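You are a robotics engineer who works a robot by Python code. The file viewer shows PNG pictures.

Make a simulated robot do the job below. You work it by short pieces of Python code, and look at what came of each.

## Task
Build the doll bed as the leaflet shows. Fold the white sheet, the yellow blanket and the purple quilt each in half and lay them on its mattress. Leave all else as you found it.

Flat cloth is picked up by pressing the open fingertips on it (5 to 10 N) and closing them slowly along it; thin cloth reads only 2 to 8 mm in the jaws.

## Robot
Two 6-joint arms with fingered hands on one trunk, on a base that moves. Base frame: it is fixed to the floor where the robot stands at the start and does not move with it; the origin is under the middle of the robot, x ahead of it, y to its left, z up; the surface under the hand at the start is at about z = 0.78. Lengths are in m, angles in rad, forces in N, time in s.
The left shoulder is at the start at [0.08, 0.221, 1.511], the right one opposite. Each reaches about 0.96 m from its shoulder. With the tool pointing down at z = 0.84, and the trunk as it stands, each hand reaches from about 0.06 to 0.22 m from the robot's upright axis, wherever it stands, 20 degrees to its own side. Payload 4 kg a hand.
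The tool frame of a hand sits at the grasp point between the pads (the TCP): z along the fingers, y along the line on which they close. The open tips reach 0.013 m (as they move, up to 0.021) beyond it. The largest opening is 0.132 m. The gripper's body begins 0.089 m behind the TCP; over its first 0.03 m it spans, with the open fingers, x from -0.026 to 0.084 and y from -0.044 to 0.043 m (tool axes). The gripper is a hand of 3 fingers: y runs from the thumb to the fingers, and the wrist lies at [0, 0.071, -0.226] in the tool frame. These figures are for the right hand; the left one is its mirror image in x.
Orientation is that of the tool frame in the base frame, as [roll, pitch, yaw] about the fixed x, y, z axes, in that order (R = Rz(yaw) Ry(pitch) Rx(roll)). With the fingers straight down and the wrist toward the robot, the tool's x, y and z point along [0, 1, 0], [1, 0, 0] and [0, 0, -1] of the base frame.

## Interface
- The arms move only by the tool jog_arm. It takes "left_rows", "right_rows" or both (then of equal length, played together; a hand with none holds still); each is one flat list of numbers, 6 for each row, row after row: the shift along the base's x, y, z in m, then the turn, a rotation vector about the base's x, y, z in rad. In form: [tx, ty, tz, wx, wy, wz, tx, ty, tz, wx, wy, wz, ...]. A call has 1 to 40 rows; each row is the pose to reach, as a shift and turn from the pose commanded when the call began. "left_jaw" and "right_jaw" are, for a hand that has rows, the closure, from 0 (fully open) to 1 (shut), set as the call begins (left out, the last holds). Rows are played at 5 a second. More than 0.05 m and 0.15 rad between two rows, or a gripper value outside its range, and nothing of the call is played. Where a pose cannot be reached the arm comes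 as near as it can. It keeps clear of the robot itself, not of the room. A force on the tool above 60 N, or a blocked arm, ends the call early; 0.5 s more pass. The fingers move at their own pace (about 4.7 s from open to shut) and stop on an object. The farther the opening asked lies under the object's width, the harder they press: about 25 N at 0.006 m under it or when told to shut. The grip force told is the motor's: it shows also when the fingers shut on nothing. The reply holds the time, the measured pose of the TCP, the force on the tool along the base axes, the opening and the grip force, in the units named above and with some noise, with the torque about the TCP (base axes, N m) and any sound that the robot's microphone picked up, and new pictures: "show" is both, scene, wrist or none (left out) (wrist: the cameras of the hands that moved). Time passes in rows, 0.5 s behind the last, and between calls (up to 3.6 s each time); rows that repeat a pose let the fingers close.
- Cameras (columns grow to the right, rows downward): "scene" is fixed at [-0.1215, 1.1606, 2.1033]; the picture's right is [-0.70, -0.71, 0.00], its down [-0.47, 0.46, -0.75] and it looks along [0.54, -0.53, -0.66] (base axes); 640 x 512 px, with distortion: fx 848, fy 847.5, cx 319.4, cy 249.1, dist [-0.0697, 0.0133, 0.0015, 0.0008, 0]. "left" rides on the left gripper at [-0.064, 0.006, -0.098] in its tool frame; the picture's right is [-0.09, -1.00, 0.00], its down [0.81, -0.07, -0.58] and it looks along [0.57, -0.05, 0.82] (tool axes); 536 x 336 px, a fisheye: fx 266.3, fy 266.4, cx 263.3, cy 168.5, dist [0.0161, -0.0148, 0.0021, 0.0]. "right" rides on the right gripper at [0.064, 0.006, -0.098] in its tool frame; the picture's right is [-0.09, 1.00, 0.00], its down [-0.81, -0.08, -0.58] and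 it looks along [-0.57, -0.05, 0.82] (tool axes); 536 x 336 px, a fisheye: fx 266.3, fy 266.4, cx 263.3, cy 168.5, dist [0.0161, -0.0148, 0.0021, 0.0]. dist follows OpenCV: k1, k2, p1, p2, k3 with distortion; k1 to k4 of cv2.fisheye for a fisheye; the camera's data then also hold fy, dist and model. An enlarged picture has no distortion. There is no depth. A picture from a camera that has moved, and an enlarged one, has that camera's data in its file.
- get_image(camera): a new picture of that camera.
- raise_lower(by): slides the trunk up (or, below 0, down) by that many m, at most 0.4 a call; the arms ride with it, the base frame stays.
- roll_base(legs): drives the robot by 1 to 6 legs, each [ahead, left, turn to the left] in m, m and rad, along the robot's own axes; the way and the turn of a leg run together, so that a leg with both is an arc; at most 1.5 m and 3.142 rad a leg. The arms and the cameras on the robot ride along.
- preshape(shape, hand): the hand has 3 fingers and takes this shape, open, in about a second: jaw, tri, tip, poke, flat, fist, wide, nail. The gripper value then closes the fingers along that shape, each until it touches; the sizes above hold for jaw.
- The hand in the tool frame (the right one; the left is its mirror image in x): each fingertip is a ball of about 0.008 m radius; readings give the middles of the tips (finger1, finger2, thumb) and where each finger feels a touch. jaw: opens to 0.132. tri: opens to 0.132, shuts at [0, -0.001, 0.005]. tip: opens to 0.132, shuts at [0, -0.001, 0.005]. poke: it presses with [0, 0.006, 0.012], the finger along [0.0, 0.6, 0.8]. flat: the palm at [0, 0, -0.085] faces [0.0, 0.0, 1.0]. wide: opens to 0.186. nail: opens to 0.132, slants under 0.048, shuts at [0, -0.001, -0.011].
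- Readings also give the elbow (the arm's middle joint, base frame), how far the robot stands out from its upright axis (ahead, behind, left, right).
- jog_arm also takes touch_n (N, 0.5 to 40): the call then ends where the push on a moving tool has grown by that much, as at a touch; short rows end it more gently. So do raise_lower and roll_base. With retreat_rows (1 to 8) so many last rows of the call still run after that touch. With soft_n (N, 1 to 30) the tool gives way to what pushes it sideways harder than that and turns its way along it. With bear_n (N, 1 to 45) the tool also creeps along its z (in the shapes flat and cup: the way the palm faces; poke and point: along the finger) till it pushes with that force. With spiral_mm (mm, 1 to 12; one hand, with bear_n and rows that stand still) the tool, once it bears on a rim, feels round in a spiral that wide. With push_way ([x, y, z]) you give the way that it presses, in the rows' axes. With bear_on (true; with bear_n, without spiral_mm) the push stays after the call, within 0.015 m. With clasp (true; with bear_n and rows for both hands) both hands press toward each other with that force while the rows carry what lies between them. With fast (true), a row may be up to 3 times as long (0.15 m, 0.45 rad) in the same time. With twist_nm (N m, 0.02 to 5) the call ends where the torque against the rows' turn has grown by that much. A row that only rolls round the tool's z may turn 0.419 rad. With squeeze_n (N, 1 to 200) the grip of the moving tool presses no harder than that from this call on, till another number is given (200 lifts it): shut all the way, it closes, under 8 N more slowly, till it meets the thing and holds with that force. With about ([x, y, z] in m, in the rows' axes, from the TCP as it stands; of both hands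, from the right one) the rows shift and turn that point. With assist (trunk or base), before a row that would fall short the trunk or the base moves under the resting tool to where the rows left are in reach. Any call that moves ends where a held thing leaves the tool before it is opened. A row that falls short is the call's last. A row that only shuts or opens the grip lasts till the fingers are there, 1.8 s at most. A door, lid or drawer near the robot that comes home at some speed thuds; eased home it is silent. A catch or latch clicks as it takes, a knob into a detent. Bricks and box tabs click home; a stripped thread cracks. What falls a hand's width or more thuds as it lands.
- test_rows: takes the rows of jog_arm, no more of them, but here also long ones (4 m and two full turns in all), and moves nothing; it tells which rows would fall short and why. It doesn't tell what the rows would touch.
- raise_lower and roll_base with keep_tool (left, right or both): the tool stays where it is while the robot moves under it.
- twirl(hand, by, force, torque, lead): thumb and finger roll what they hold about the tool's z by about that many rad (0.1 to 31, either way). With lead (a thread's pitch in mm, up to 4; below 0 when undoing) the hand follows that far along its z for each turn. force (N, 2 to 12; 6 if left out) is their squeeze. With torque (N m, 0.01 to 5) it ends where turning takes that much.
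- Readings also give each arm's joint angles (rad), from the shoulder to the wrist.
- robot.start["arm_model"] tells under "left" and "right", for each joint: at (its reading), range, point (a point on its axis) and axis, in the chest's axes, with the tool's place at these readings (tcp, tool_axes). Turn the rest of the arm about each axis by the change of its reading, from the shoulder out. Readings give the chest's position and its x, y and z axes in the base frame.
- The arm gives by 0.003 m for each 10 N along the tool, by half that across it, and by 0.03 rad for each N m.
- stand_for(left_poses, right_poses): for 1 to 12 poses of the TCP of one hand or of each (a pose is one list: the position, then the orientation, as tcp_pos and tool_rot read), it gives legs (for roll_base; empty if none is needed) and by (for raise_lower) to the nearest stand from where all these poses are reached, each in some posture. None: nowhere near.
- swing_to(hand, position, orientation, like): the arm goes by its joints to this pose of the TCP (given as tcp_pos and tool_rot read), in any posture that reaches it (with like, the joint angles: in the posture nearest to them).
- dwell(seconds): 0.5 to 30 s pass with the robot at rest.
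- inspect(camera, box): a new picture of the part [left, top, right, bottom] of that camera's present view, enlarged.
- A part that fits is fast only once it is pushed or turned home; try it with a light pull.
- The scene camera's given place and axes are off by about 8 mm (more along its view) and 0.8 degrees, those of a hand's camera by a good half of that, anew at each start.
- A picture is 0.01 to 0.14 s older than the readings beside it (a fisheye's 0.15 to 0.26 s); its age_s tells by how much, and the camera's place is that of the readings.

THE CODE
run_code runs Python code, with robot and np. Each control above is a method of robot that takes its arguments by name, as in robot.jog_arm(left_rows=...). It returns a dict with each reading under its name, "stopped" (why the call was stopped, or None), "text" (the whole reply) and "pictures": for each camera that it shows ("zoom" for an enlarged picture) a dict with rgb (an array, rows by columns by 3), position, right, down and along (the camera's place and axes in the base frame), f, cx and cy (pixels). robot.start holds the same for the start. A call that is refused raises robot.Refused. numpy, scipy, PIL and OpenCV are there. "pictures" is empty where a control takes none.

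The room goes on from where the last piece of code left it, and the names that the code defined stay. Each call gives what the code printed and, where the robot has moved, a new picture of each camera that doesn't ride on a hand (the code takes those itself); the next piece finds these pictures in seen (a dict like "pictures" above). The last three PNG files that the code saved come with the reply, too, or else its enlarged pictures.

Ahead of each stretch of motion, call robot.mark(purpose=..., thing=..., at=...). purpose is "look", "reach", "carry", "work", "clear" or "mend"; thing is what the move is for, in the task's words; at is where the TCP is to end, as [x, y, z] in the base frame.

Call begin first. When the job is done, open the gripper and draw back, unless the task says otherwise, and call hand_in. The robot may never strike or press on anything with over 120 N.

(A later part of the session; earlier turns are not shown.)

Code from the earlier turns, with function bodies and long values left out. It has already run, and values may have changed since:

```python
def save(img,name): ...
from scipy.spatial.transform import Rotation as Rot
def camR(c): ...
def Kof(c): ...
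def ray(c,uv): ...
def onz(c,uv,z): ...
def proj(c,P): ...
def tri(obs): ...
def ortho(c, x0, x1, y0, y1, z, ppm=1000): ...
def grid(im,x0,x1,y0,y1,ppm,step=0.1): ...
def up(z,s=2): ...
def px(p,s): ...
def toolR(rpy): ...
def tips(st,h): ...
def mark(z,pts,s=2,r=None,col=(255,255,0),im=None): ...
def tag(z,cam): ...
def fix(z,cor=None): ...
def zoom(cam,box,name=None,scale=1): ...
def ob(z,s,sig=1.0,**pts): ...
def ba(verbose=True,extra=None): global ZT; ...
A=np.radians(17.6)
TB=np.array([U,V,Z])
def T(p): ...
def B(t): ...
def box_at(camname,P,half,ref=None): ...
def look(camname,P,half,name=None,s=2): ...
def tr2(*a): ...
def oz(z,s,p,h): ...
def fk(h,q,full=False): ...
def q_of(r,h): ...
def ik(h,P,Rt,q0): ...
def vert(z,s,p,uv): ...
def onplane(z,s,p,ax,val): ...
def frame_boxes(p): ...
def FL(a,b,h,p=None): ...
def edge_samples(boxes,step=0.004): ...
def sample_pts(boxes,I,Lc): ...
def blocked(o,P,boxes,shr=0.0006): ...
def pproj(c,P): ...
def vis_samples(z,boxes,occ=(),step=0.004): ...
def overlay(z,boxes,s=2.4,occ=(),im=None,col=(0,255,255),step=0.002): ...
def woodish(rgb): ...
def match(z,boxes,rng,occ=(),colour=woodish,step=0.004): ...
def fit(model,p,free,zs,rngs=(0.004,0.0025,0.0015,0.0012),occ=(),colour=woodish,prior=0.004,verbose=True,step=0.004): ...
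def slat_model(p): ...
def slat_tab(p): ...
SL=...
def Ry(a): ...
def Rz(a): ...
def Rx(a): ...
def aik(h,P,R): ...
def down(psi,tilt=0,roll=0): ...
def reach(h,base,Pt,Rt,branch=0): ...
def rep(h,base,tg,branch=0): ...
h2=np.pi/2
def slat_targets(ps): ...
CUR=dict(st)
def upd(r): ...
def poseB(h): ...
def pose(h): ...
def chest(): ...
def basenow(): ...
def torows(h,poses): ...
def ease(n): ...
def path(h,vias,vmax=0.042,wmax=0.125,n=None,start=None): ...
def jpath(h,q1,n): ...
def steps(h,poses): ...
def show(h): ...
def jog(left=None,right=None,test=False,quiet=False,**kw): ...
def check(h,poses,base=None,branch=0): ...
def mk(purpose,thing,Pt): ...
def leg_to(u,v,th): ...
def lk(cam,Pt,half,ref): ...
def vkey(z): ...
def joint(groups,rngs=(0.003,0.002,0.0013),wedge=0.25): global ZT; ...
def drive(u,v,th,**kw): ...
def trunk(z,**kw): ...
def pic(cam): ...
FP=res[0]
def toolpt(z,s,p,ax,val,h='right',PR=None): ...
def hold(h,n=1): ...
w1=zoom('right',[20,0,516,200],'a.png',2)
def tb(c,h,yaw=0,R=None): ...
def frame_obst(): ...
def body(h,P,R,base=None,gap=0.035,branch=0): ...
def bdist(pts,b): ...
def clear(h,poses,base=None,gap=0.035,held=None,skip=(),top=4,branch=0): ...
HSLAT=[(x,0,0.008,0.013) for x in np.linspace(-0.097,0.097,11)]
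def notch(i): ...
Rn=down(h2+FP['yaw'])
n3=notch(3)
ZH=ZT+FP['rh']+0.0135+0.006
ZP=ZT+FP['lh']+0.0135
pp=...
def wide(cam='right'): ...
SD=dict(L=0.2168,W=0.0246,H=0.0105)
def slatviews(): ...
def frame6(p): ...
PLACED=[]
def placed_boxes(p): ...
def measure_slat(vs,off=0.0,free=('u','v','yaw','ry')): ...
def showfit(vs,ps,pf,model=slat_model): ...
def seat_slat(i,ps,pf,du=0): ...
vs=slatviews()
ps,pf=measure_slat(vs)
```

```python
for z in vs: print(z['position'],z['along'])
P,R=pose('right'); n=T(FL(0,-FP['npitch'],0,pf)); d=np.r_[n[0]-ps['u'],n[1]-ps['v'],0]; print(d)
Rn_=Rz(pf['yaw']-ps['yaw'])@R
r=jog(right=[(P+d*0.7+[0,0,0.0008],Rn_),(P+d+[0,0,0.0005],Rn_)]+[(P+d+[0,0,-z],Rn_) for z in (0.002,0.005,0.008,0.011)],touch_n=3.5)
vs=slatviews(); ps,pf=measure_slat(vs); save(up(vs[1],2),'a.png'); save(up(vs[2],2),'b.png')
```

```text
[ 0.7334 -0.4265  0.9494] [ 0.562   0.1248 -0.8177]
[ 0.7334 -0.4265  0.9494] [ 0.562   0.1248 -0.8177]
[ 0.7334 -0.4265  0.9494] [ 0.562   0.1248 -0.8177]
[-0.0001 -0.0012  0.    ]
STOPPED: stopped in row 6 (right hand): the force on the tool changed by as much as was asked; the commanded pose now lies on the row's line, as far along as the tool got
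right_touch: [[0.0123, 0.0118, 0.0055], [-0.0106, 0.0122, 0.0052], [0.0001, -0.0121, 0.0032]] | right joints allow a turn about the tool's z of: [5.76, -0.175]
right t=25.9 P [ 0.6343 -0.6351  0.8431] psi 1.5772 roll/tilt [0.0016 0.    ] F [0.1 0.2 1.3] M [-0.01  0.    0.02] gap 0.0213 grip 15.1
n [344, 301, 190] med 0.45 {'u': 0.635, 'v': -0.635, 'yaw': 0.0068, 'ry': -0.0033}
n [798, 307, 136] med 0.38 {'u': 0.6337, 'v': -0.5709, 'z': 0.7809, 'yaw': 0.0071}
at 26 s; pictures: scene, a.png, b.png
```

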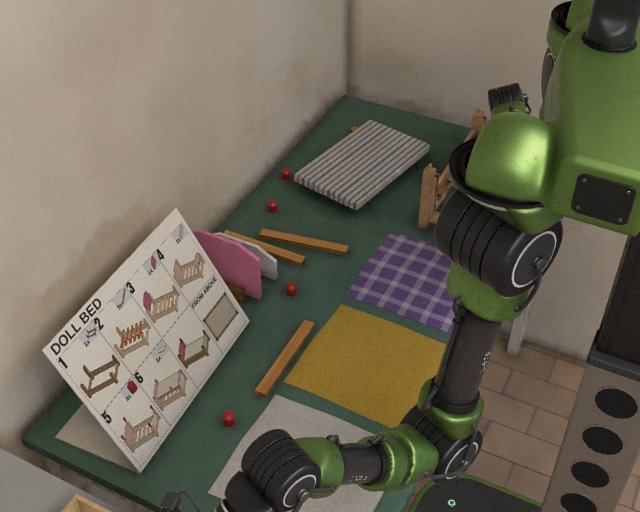

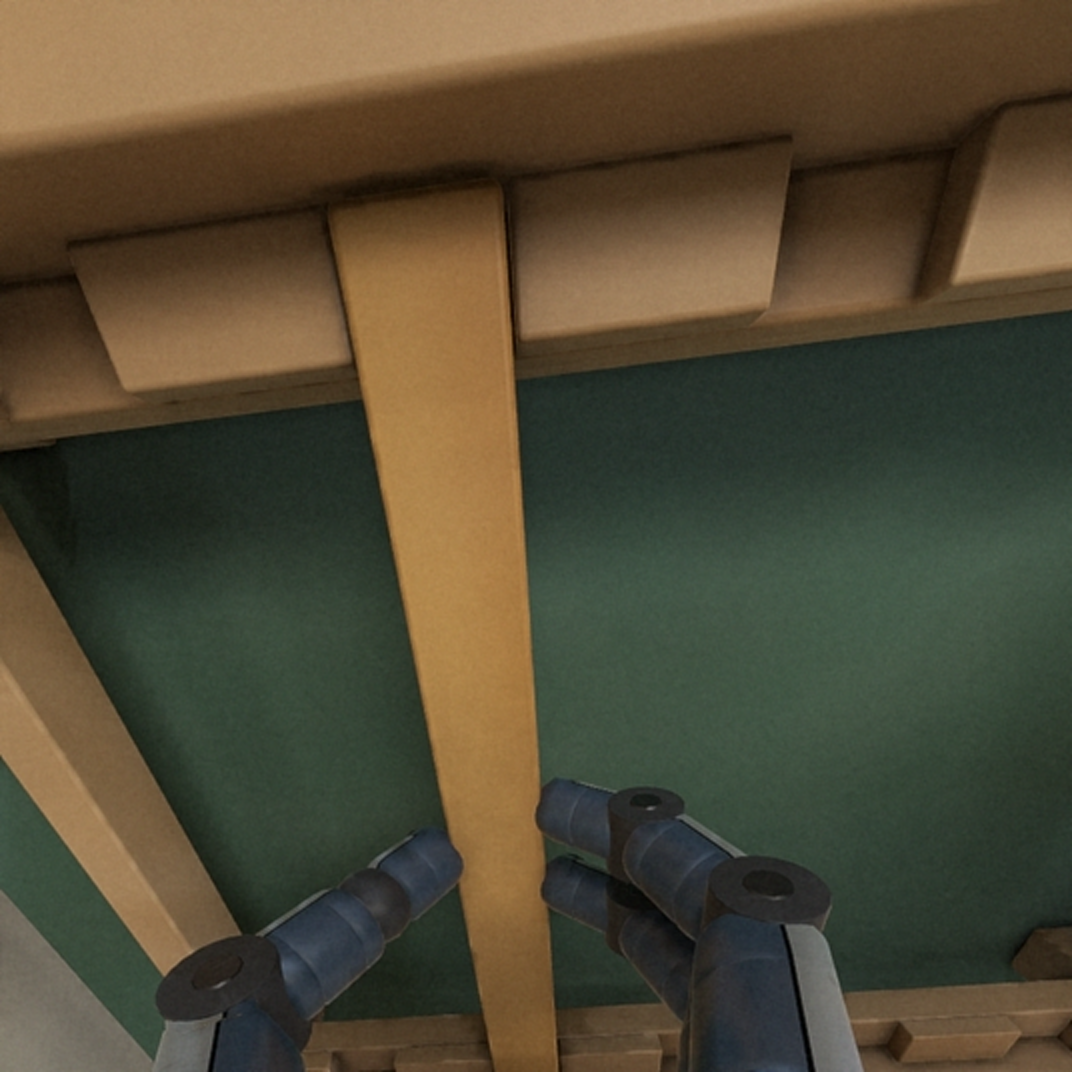

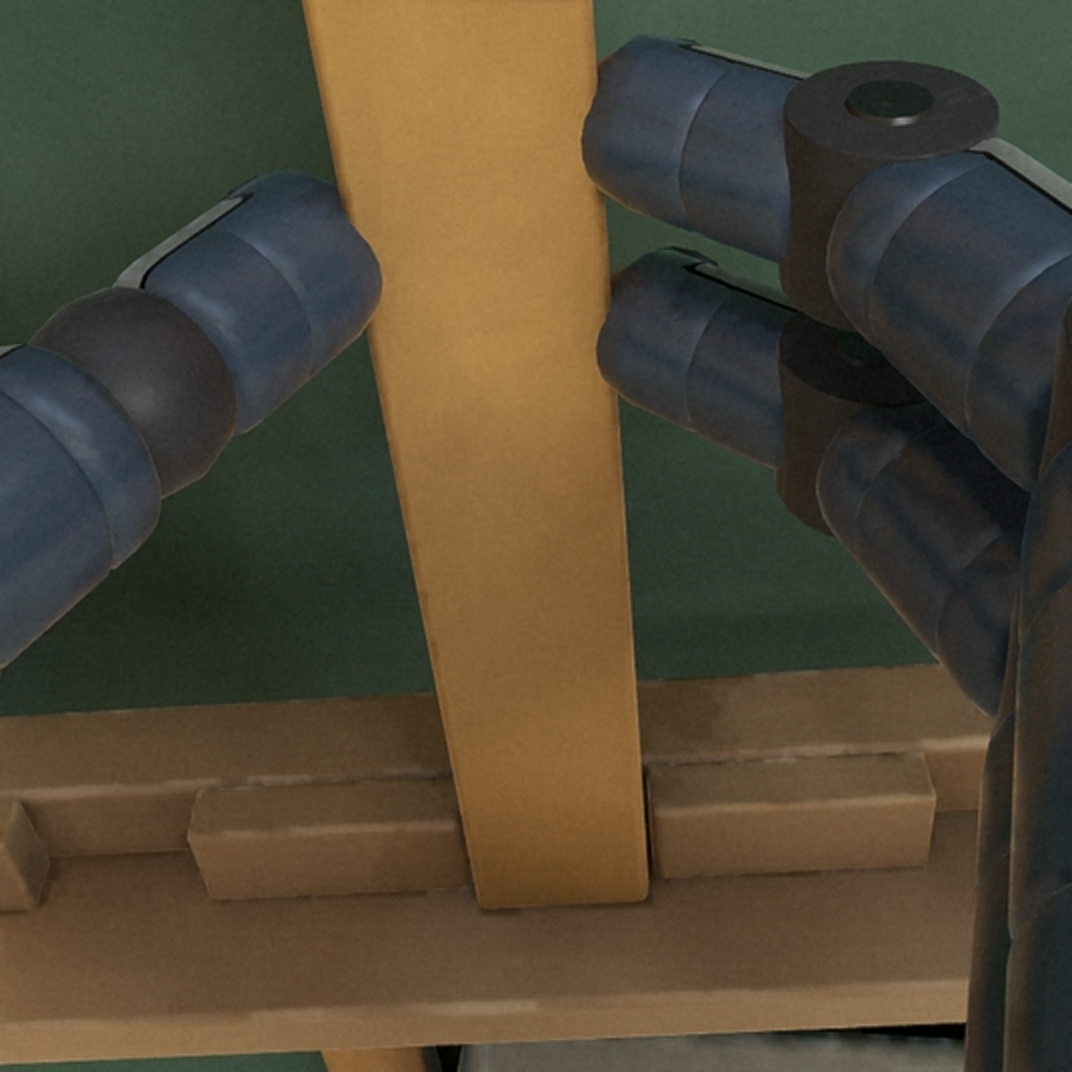

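```python
FP.update(u=0.6338,v=-0.571,yaw=0.007,z=0.781); frame_obst(); Rn=down(h2+FP['yaw'])
def release(h,jaw,thing,**kw):
    P,R=pose(h); mk('clear',thing,P+[0,0,0.05]); return jog(**{h:hold(h,1),h+'_jaw':jaw},**kw)
release('right',0.73,'slat'); PLACED.append(3)
s=SL['B']; Rg=down(h2+s['yaw']); P0,_=pose('right')
pp=path('right',[(P0+[0.002,0,0.04],None),([0.74,-0.58,0.905],None),([0.87,-0.40,0.905],down(h2+0.08)),([s['u']-0.005,s['v']-0.01,0.865],Rg),([s['u'],s['v'],0.83],Rg),([s['u'],s['v'],0.806],Rg)])
check('right',pp); clear('right',pp,top=5)
mk('reach','slat',[s['u'],s['v'],0.794])
r=jog(right=pp)
w=wide(); s2=fit(slat_tab,dict(s,**SD),['u','v','yaw'],[w],step=0.002); save(overlay(w,slat_tab(s2),2),'a.png')
```

```text
left_mean force: [-1.14, 0.26, -6.25] | right_mean force: [-0.01, 0.41, 1.0] | right joints allow a turn about the tool's z of: [5.76, -0.175]
right t=27.2 P [ 0.6348 -0.6353  0.8428] psi 1.5772 roll/tilt [0.0016 0.    ] F [0.2 0.8 0.4] M [-0.1   0.04  0.  ] gap 0.036 grip 0.1
right rows 18 min margin 0.37 min elbow z 1.07
  clear: [('postFL', 'cam', 0.03, 9), ('railF', 'finger', 0.037, 4), ('postFL', 'finger', 0.047, 7), ('postNL', 'fore', 0.047, 0), ('mattress', 'finger', 0.057, 12)]
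right joints allow a turn about the tool's z of: [0.873, -1.047]
right t=32.0 P [ 0.9707 -0.1998  0.8061] psi 1.7472 roll/tilt [-0.0016 -0.005 ] F [0.4 0.3 0.8] M [-0.04  0.08  0.01] gap 0.0364 grip 0.2
n [344] med 0.22 {'u': 0.9706, 'v': -0.2003, 'yaw': 0.1793}
at 32 s; pictures: scene, a.png
```

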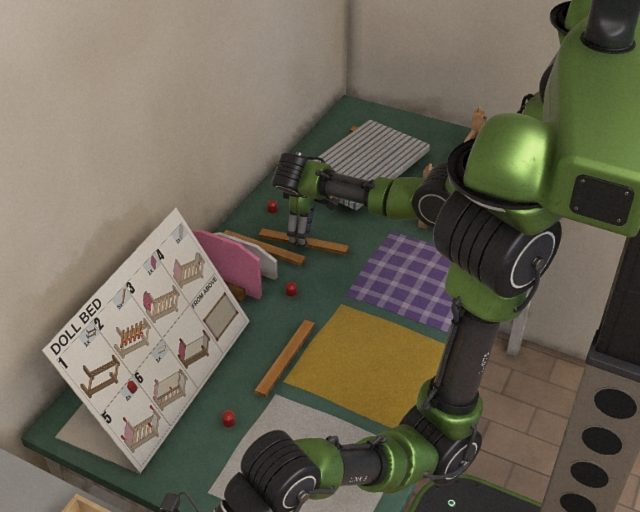

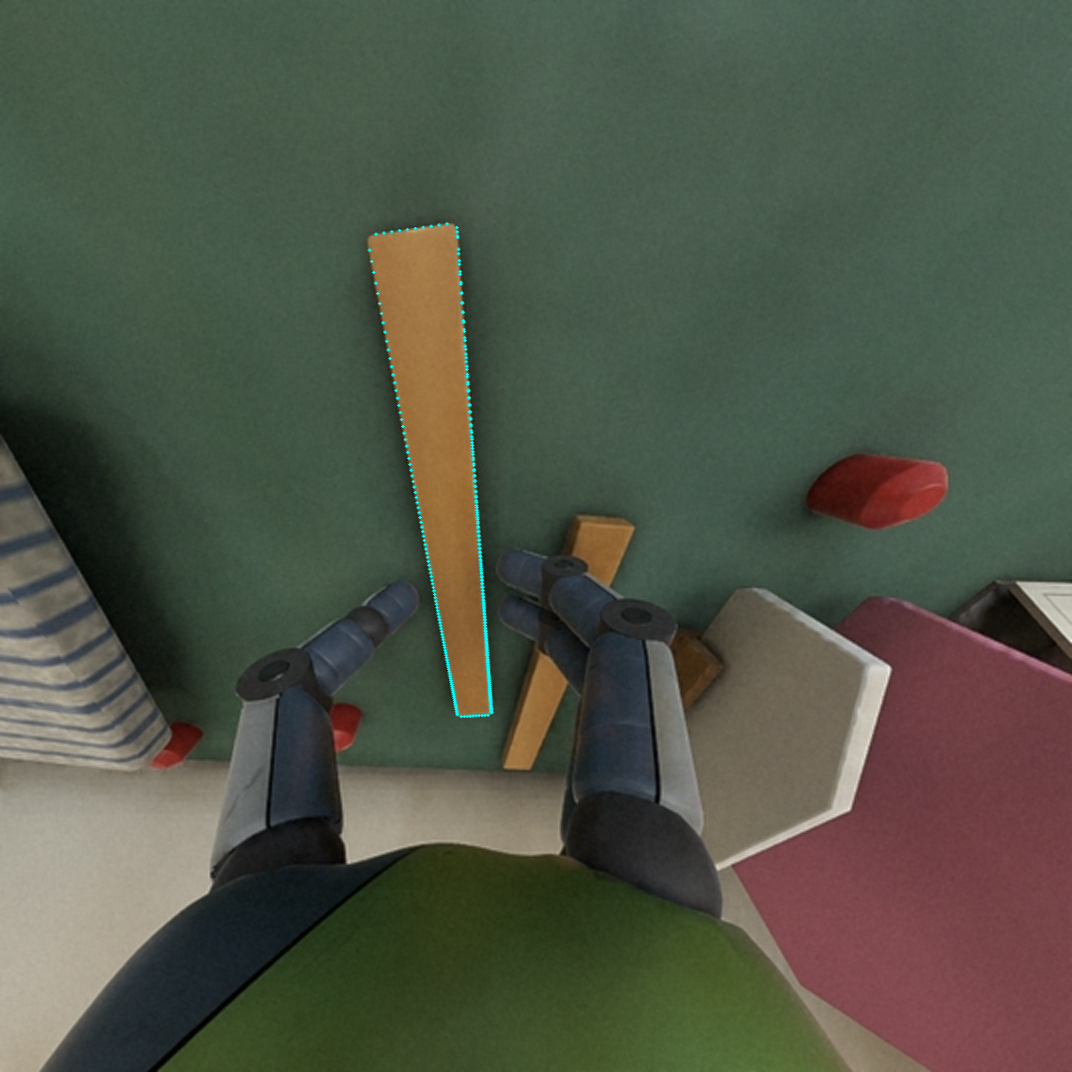

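```python
def grab_slat(s,psi0=h2,off=0.0):
    Rg=down(psi0+s['yaw']); c=np.array([s['u'],s['v'],0])+Rz(s['yaw'])@[off,0,0]
    z0=pose('right')[0][2]
    jog(right=[(c+[0,0,z],Rg) for z in np.linspace(z0,0.7915,5)[1:]],touch_n=3,quiet=True); show('right')
    return jog(right=hold('right',1),right_jaw=1.0,squeeze_n=15)
r=grab_slat(s2)
assert 0.018<CUR['right_finger_gap']<0.025
def carry_slat(i,vias):
    n=notch(i); P0,_=pose('right')
    pp=path('right',vias+[([n[0]+0.012,n[1],0.897],Rn),([n[0],n[1],ZH+0.008],Rn),([n[0],n[1],ZH],Rn)])
    ok=check('right',pp); clear('right',pp,held=HSLAT,top=5)
    mk('carry','slat',[n[0],n[1],ZP]); return pp
P0,_=pose('right')
pp=carry_slat(2,[(P0+[0,0,0.045],None),([0.93,-0.31,0.895],down(h2+0.08)),([0.895,-0.44,0.905],Rn),([0.79,-0.555,0.905],Rn)])
r=jog(right=pp)
vs=slatviews(); ps,pf=measure_slat(vs); showfit(vs[:1],ps,pf); print(T(FL(0,0,0,pf)))
```

```text
STOPPED: stopped in row 4 (right hand): the force on the tool changed by as much as was asked; the commanded pose now lies on the row's line, as far along as the tool got
right joints allow a turn about the tool's z of: [0.698, -1.047]
right t=33.6 P [ 0.9707 -0.201   0.794 ] psi 1.7542 roll/tilt [-0.0036  0.003 ] F [0.4 0.6 0.8] M [-0.08  0.09  0.  ] gap 0.0367 grip 0.1
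left_mean force: [-0.95, 0.5, -6.16] | right_mean force: [0.37, 0.6, 0.75] | right_touch: [[0.0118, 0.0128, 0.0055], [-0.0105, 0.0129, 0.0047], [0.0006, -0.0103, 0.0031]] | right joints allow a turn about the tool's z of: [0.698, -1.047]
right t=35.1 P [ 0.9706 -0.2011  0.7938] psi 1.7542 roll/tilt [-0.0036  0.003 ] F [0.6 0.5 1.2] M [-0.11  0.11 -0.01] gap 0.022 grip 15.0
right rows 18 min margin 0.41 min elbow z 1.05
  clear: [('railN', 'held', 0.004, 17), ('railF', 'held', 0.004, 17), ('railF', 'finger', 0.036, 13), ('postFL', 'held', 0.041, 7), ('mattress', 'held', 0.05, 5)]
right_touch: [[0.0125, 0.0124, 0.0053], [-0.0111, 0.0112, 0.0055], [-0.0004, -0.0114, 0.0038]] | right joints allow a turn about the tool's z of: [1.396, -0.349]
right t=39.8 P [ 0.6344 -0.5706  0.8736] psi 1.5782 roll/tilt [0.0016 0.004 ] F [0.3 0.1 0.1] M [-0.01  0.04  0.01] gap 0.0203 grip 15.3
n [344, 302, 188] med 0.38 {'u': 0.6355, 'v': -0.5705, 'yaw': -0.0013, 'ry': 0.0015}
n [999, 556, 109] med 0.47 {'u': 0.6343, 'v': -0.5711, 'z': 0.7806, 'yaw': 0.0069}
[ 0.6343 -0.5711  0.7806]
at 40 s; pictures: scene, a.png
```

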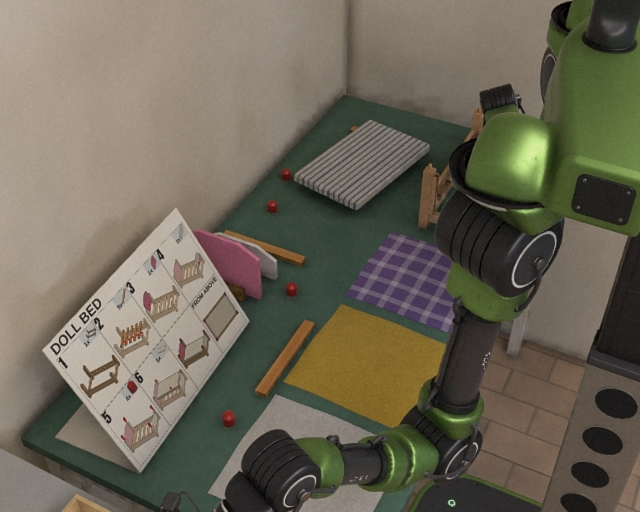

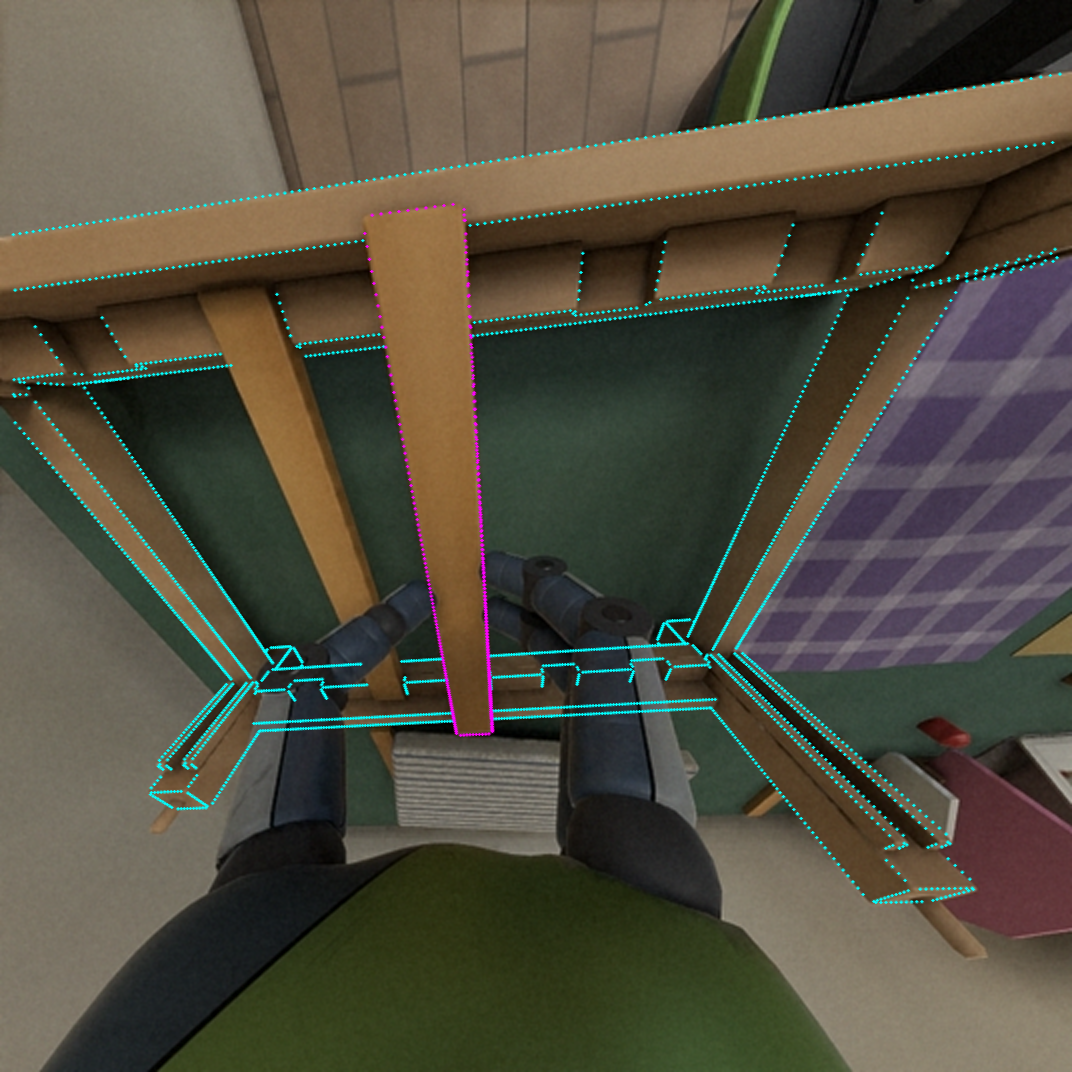

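```python
def slat_to(i,ps,pf,zs,**kw):
    P,R=pose('right'); n=T(FL(0,(2-i)*FP['npitch'],0,pf))
    dR=Rz(pf['yaw']-ps['yaw']); c=np.array([ps['u'],ps['v'],P[2]])
    Pn=np.array([n[0],n[1],P[2]])+dR@(P-c)
    print('corr',(Pn-P)[:2],round(pf['yaw']-ps['yaw'],4))
    return jog(right=[(np.r_[Pn[:2],z],dR@R) for z in zs],**kw)
r=slat_to(2,ps,pf,[0.872,0.868,0.863,0.858,0.854,0.853],touch_n=3.5)
vs=slatviews(); ps,pf=measure_slat(vs); print(T(FL(0,0,0,pf)))
```

```text
corr [-0.0012 -0.0005] 0.0081
right_touch: [[0.0118, 0.0126, 0.0043], [-0.0116, 0.012, 0.0045], [0.0004, -0.0119, 0.004]] | right joints allow a turn about the tool's z of: [1.571, -0.349]
right t=41.4 P [ 0.6328 -0.5705  0.8526] psi 1.5862 roll/tilt [-0.0016 -0.002 ] F [ 0.7 -0.1  0.7] M [0.05 0.12 0.  ] gap 0.0203 grip 15.2
n [238, 203, 131] med 0.26 {'u': 0.6338, 'v': -0.5703, 'yaw': 0.0068, 'ry': -0.0049}
n [985, 387, 124] med 0.48 {'u': 0.6338, 'v': -0.5709, 'z': 0.78, 'yaw': 0.0062}
[ 0.6338 -0.5709  0.78  ]
at 41 s; pictures: scene, 111_zoom.png, 112_zoom.png, 113_zoom.png
```

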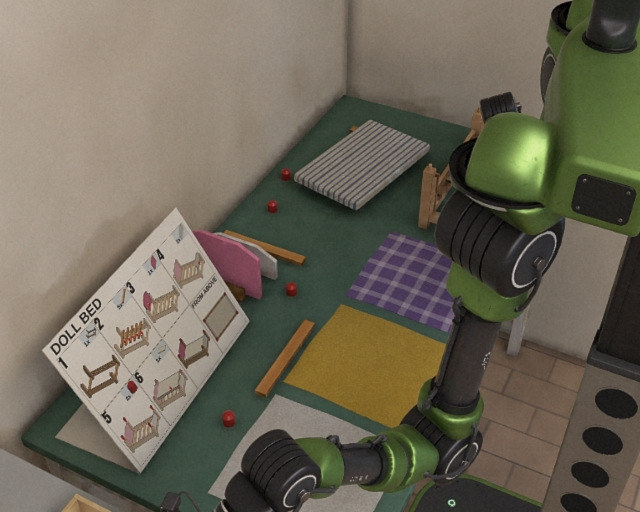

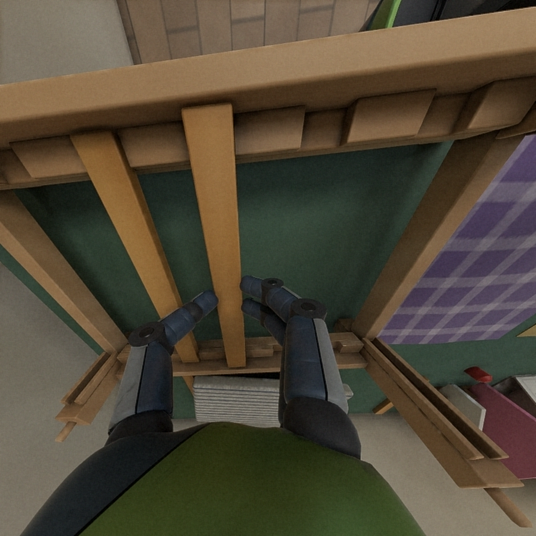

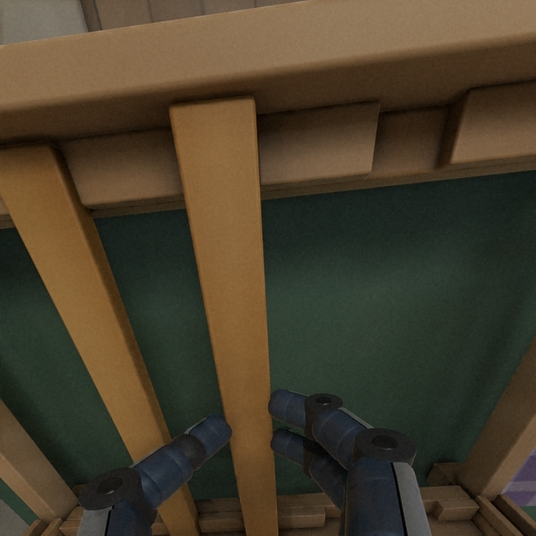

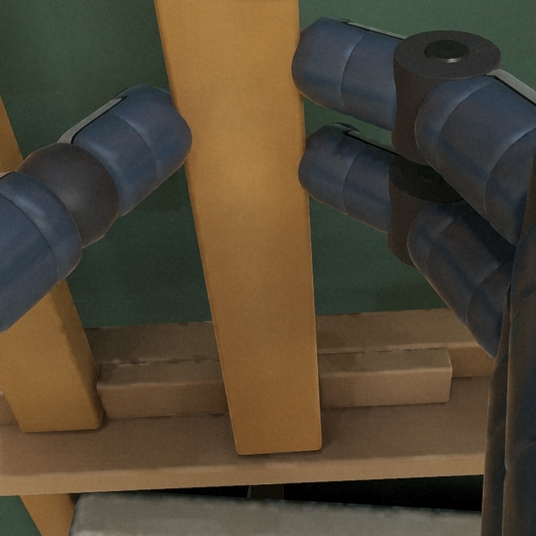

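```python
r=slat_to(2,ps,pf,[0.852,0.849,0.846,0.843,0.840],touch_n=3.5)
vs=slatviews(); save(np.hstack([up(vs[1],1.3),up(vs[2],1.3)]),'a.png')
```

```text
corr [-0.0001 -0.0006] -0.0006
STOPPED: stopped in row 5 (right hand): the force on the tool changed by as much as was asked; the commanded pose now lies on the row's line, as far along as the tool got
right_touch: [[0.0121, 0.0126, 0.0052], [-0.0107, 0.0131, 0.0054], [-0.0003, -0.0123, 0.0036]] | right joints allow a turn about the tool's z of: [1.571, -0.349]
right t=43.3 P [ 0.6327 -0.5719  0.8438] psi 1.5862 roll/tilt [-0.0016 -0.002 ] F [0.6 1.1 1. ] M [-0.03  0.11  0.  ] gap 0.0203 grip 15.0
at 43 s; pictures: scene, a.png
```

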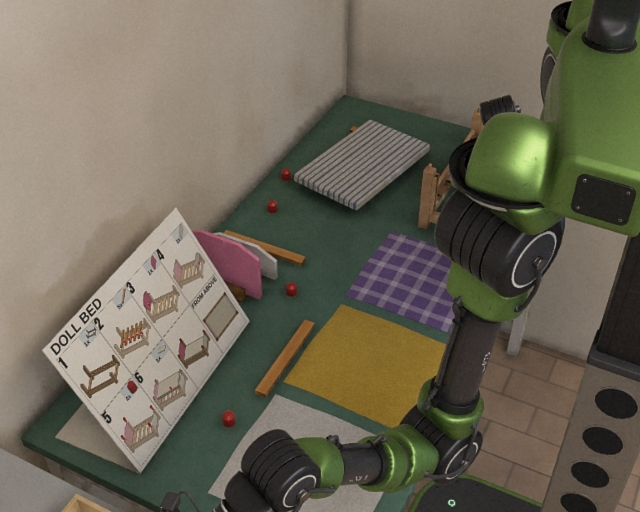

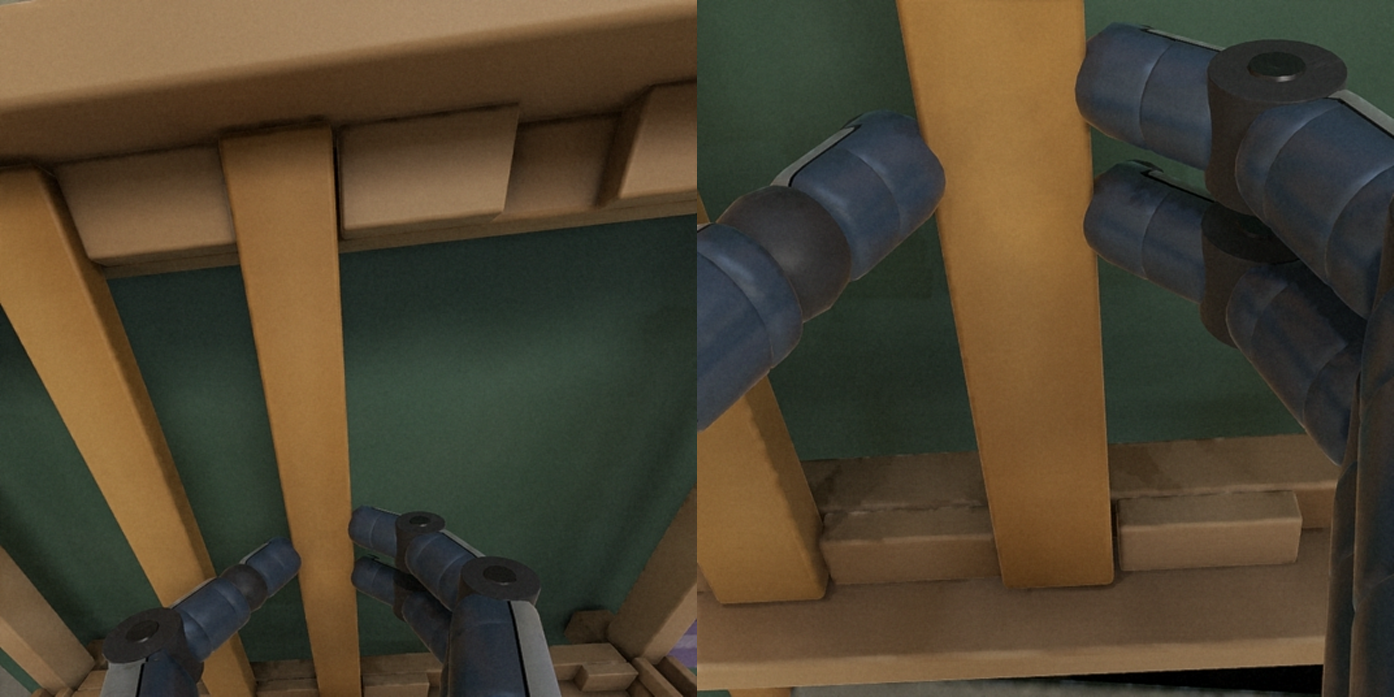

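```python
release('right',0.73,'slat'); PLACED.append(2)
s=SL['C']; Rg=down(h2+s['yaw']); P0,_=pose('right')
pp=path('right',[(P0+[0.002,0,0.04],None),([0.77,-0.53,0.905],None),([0.90,-0.37,0.91],Rg),([s['u']-0.02,s['v']-0.025,0.90],Rg),([s['u'],s['v'],0.896],Rg)])
check('right',pp); clear('right',pp,top=5)
b=basenow(); b2=(b[0],b[1],b[2],1.32); check('right',[([s['u'],s['v'],0.792],Rg)],b2); clear('right',[([s['u'],s['v'],0.794],Rg)],b2)
mk('reach','slat',[s['u'],s['v'],0.794])
r=jog(right=pp)
w=wide(); s2=fit(slat_tab,dict(s,**SD),['u','v','yaw'],[w],step=0.002); save(overlay(w,slat_tab(s2),2),'a.png')
rB=[zoom('right',[300,0,536,260]),zoom('right',[330,60,460,200])]; save(up(rB[0],2),'b.png')
```

```text
left_mean force: [-1.52, 0.47, -5.63] | right_mean force: [0.4, 0.37, 0.95] | right joints allow a turn about the tool's z of: [1.571, -0.349]
right t=44.4 P [ 0.6325 -0.5713  0.8433] psi 1.5862 roll/tilt [-0.0016 -0.003 ] F [0.8 0.1 0.7] M [0.02 0.12 0.01] gap 0.0357 grip 0.0
right rows 18 min margin 0.26 min elbow z 1.05
  clear: [('railF', 'finger', 0.036, 4), ('postFL', 'cam', 0.036, 8), ('postNL', 'fore', 0.042, 0), ('grey', 'finger', 0.047, 17), ('postFL', 'finger', 0.049, 6)]
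right rows 1 min margin 0.18 min elbow z 1.11
  clear: [('grey', 'finger', 0.013, 0), ('grey', 'palm', 0.05, 0), ('grey', 'cam', 0.054, 0), ('pink', 'wrist', 0.064, 0)]
right joints allow a turn about the tool's z of: [0.175, -1.396]
right t=49.3 P [ 1.0454 -0.137   0.8958] psi 1.5782 roll/tilt [0.0036 0.004 ] F [0.2 0.4 0.7] M [-0.05  0.04  0.02] gap 0.036 grip 0.0
n [344] med 0.19 {'u': 1.0439, 'v': -0.1375, 'yaw': 0.0101}
at 49 s; pictures: scene, a.png, b.png
```

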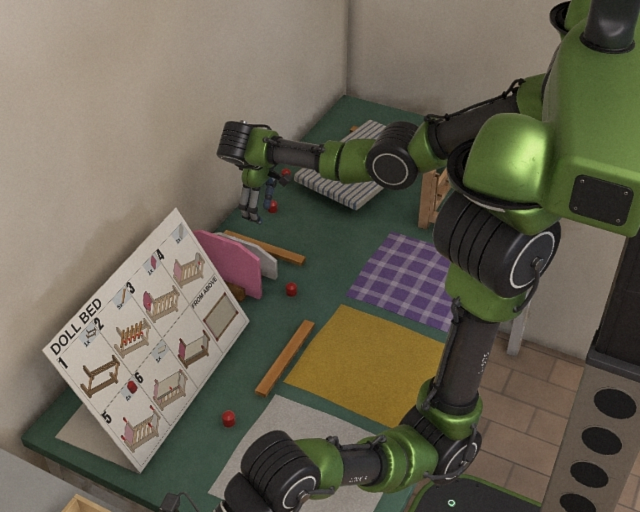

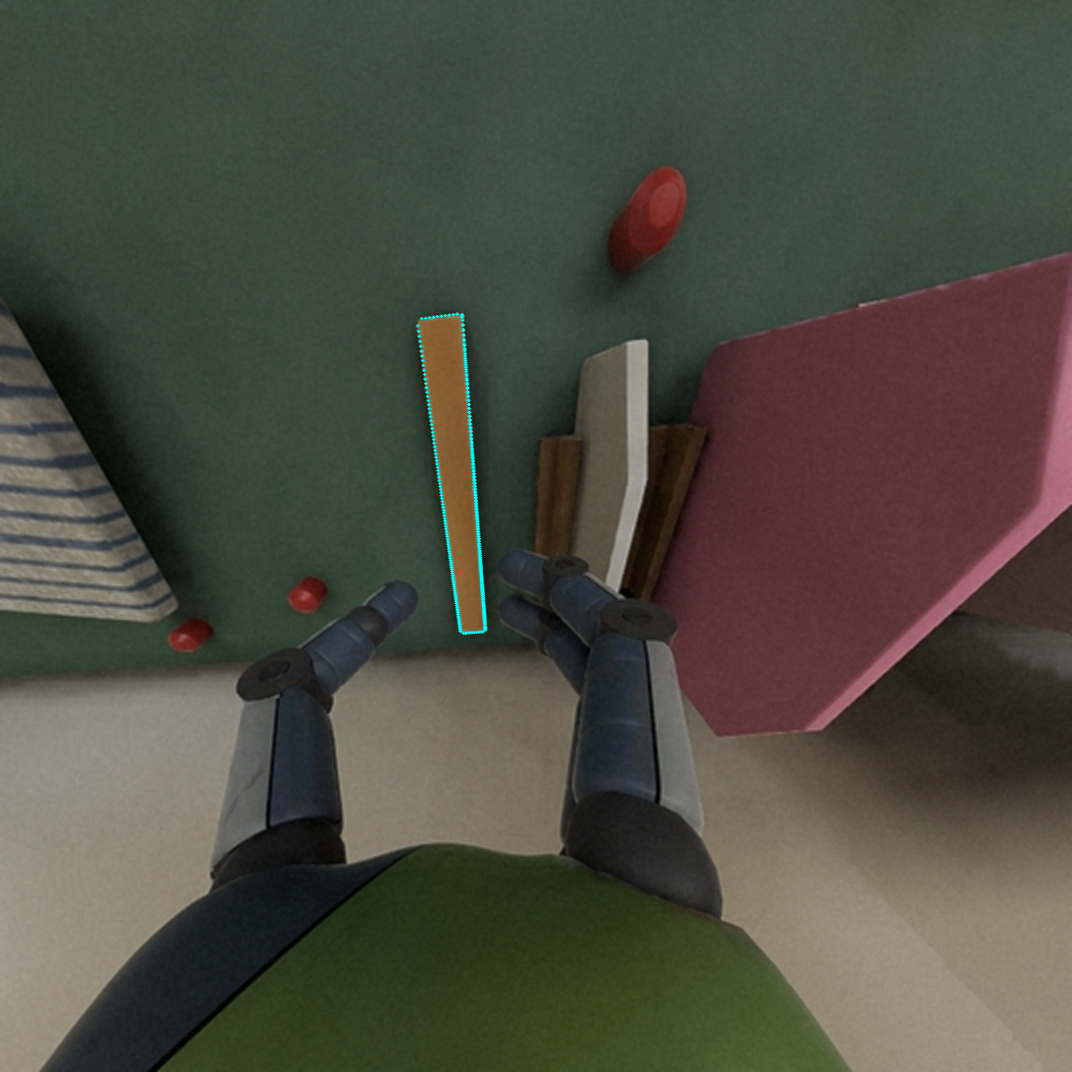

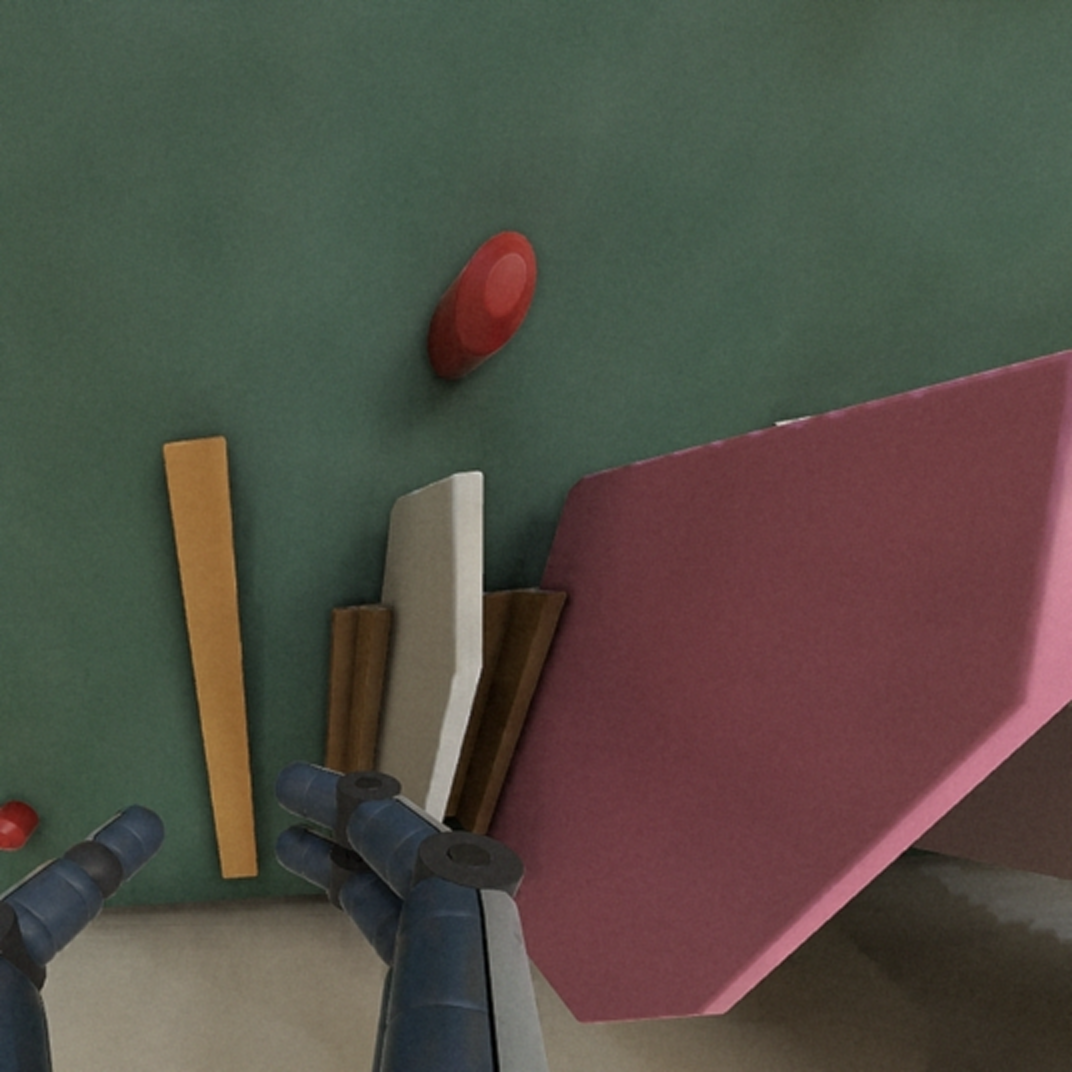

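```python
e=oz(rB[0],2,(333,610),0.788); print('rack edge',e); assert e[1]>-0.098
trunk(1.32); show('right')
w=wide(); s2=fit(slat_tab,dict(s,**SD),['u','v','yaw'],[w],step=0.002)
r=grab_slat(s2)
assert 0.018<CUR['right_finger_gap']<0.025
mk('carry','slat',list(notch(1)[:2])+[ZP])
trunk(1.41); show('right')
pp=carry_slat(1,[([1.0,-0.22,0.90],Rn),([0.905,-0.40,0.905],Rn),([0.86,-0.48,0.905],Rn),([0.76,-0.505,0.905],Rn)])
```

```text
rack edge [ 0.9967 -0.0819  0.788 ]
stopped None base [0.3251 0.0959 0.0016 1.3202]
right t=50.9 P [ 1.0458 -0.1367  0.8066] psi 1.5782 roll/tilt [0.0036 0.004 ] F [ 0.4 -0.2  1.3] M [ 0.07  0.07 -0.02] gap 0.036 grip 0.1
n [344] med 0.13 {'u': 1.0457, 'v': -0.1362, 'yaw': 0.0106}
STOPPED: stopped in row 4 (right hand): the force on the tool changed by as much as was asked; the commanded pose now lies on the row's line, as far along as the tool got
right_touch: [-, -, [0.0036, -0.0293, 0.0137]] | right joints allow a turn about the tool's z of: [0.175, -1.396]
right t=52.5 P [ 1.045  -0.1369  0.7938] psi 1.5862 roll/tilt [ 0.0016 -0.002 ] F [ 0.3 -0.1  1.7] M [ 0.06 -0.01  0.02] gap 0.0364 grip 0.1
left_mean force: [-0.71, 0.13, -5.74] | right_mean force: [0.0, -0.19, 1.39] | right_touch: [[0.0122, 0.0132, 0.0049], [-0.0108, 0.0131, 0.0051], [0.0001, -0.0107, 0.0027]] | right joints allow a turn about the tool's z of: [0.175, -1.396]
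right t=53.9 P [ 1.0452 -0.1366  0.794 ] psi 1.5862 roll/tilt [ 0.0004 -0.002 ] F [-0.2 -0.   1.3] M [ 0.06 -0.05  0.02] gap 0.0213 grip 15.4
stopped None base [0.3252 0.0958 0.0016 1.4105]
right t=55.7 P [ 1.0454 -0.1368  0.8832] psi 1.5852 roll/tilt [ 0.0016 -0.002 ] F [ 0.4  0.5 -0.4] M [-0.09  0.08 -0.02] gap 0.0213 grip 15.0
right rows 18 min margin 0.30 min elbow z 1.04
  clear: [('railN', 'held', 0.004, 17), ('railF', 'held', 0.004, 17), ('postFL', 'held', 0.033, 8), ('wall', 'held', 0.036, 0), ('railF', 'finger', 0.037, 13)]
at 56 s; pictures: scene, 127_zoom.png
```

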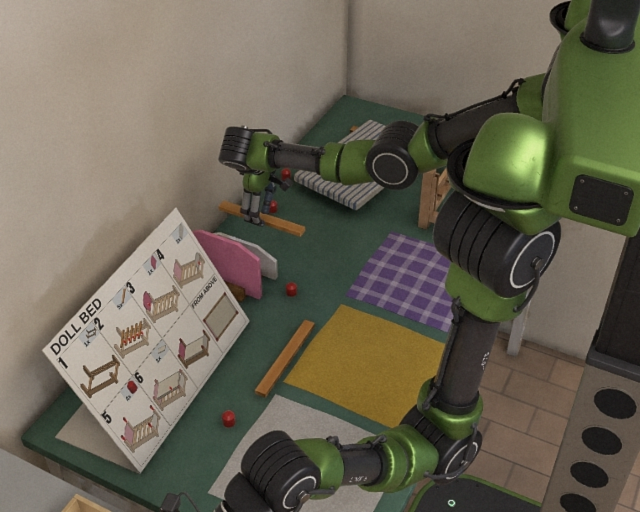

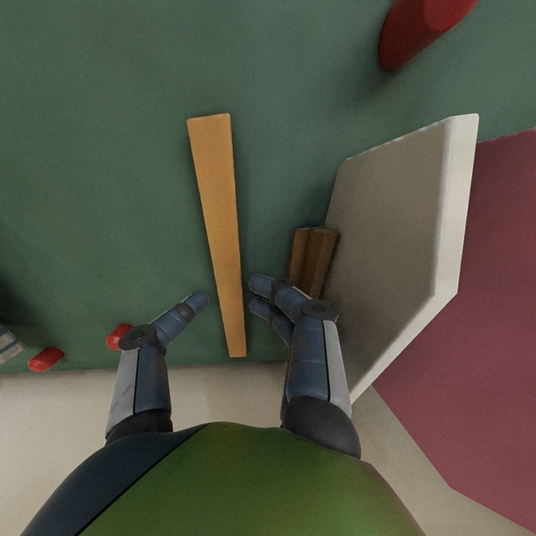

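```python
r=jog(right=pp)
vs=slatviews(); ps,pf=measure_slat(vs); showfit(vs[:1],ps,pf); print(T(FL(0,FP['npitch'],0,pf)))
```

```text
right_touch: [[0.0117, 0.0124, 0.0041], [-0.011, 0.0138, 0.0045], [0.0003, -0.0107, 0.003]] | right joints allow a turn about the tool's z of: [1.222, -0.349]
right t=60.3 P [ 0.6328 -0.5072  0.874 ] psi 1.5782 roll/tilt [-0.0004 -0.002 ] F [ 0.8 -0.1  0.4] M [ 0.02  0.14 -0.01] gap 0.0217 grip 15.1
n [238, 204, 131] med 0.41 {'u': 0.6321, 'v': -0.5063, 'yaw': -0.0004, 'ry': 0.004}
n [865, 463, 111] med 0.51 {'u': 0.6338, 'v': -0.571, 'z': 0.7806, 'yaw': 0.0068}
[ 0.6333 -0.507   0.7806]
at 60 s; pictures: scene, a.png
```

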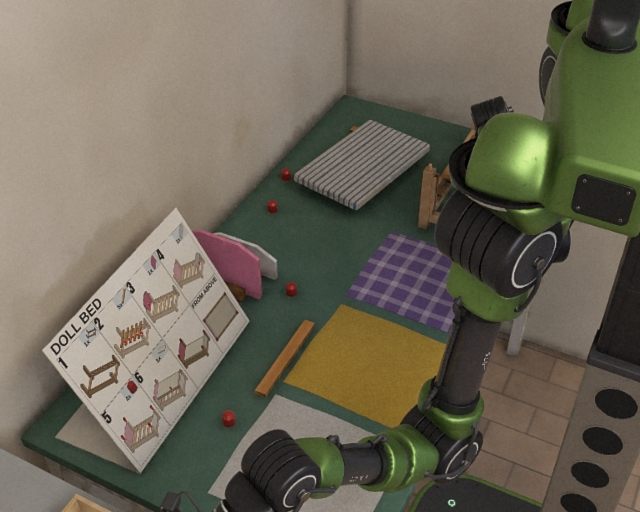

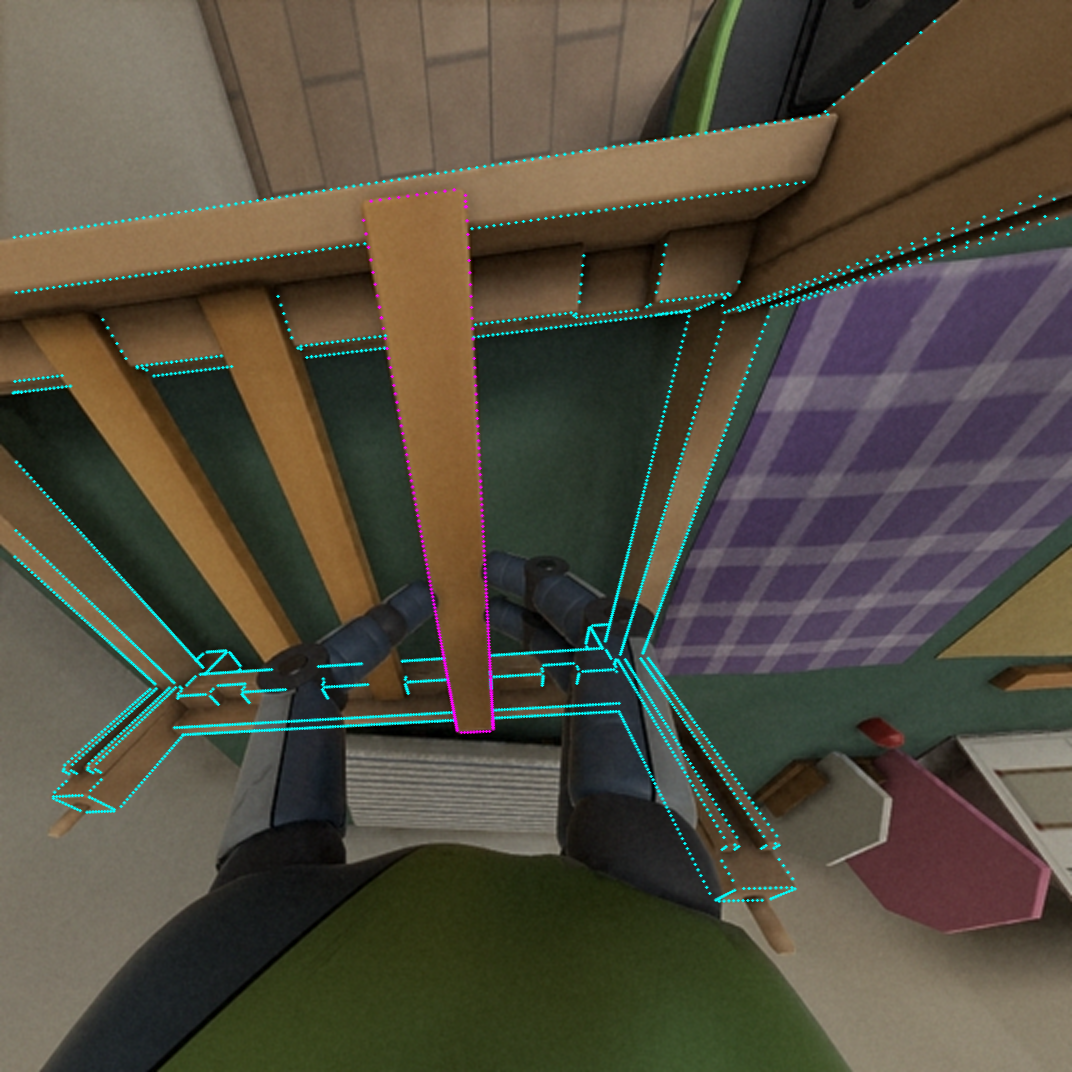

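```python
def seat(i,ps,pf,off=0.0):
    r=slat_to(i,ps,pf,[0.872,0.868,0.863,0.858,0.854,0.853],touch_n=3.5)
    if r['stopped']: return r
    vs=slatviews(); ps,pf=measure_slat(vs,off)
    r=slat_to(i,ps,pf,[0.852,0.849,0.846,0.843,0.840],touch_n=3.5)
    vs=slatviews(); save(np.hstack([up(vs[1],1.3),up(vs[2],1.3)]),'a.png'); return r
r=seat(1,ps,pf)
```

```text
corr [ 0.0012 -0.0006] 0.0072
right_touch: [[0.0119, 0.0117, 0.0041], [-0.011, 0.0122, 0.0052], [0.0, -0.0119, 0.0039]] | right joints allow a turn about the tool's z of: [1.222, -0.349]
right t=62.0 P [ 0.6341 -0.5072  0.853 ] psi 1.5862 roll/tilt [-0.0016 -0.    ] F [-0.3  0.5  0.5] M [-0.05 -0.04  0.03] gap 0.0213 grip 14.9
n [238, 203, 133] med 0.32 {'u': 0.6335, 'v': -0.5065, 'yaw': 0.0091, 'ry': 0.0106}
n [833, 346, 120] med 0.5 {'u': 0.6337, 'v': -0.5709, 'z': 0.7804, 'yaw': 0.0069}
corr [-0.0002 -0.0005] -0.0022
STOPPED: stopped in row 5 (right hand): the force on the tool changed by as much as was asked; the commanded pose now lies on the row's line, as far along as the tool got
right_touch: [[0.012, 0.0125, 0.0041], [-0.012, 0.0125, 0.0036], [-0.0004, -0.0115, 0.0042]] | right joints allow a turn about the tool's z of: [1.396, -0.349]
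right t=63.8 P [ 0.6341 -0.5081  0.8433] psi 1.5782 roll/tilt [-0.0016  0.002 ] F [-0.6  1.4  0.5] M [-0.09 -0.09  0.05] gap 0.0217 grip 14.9
at 64 s; pictures: scene, a.png
```

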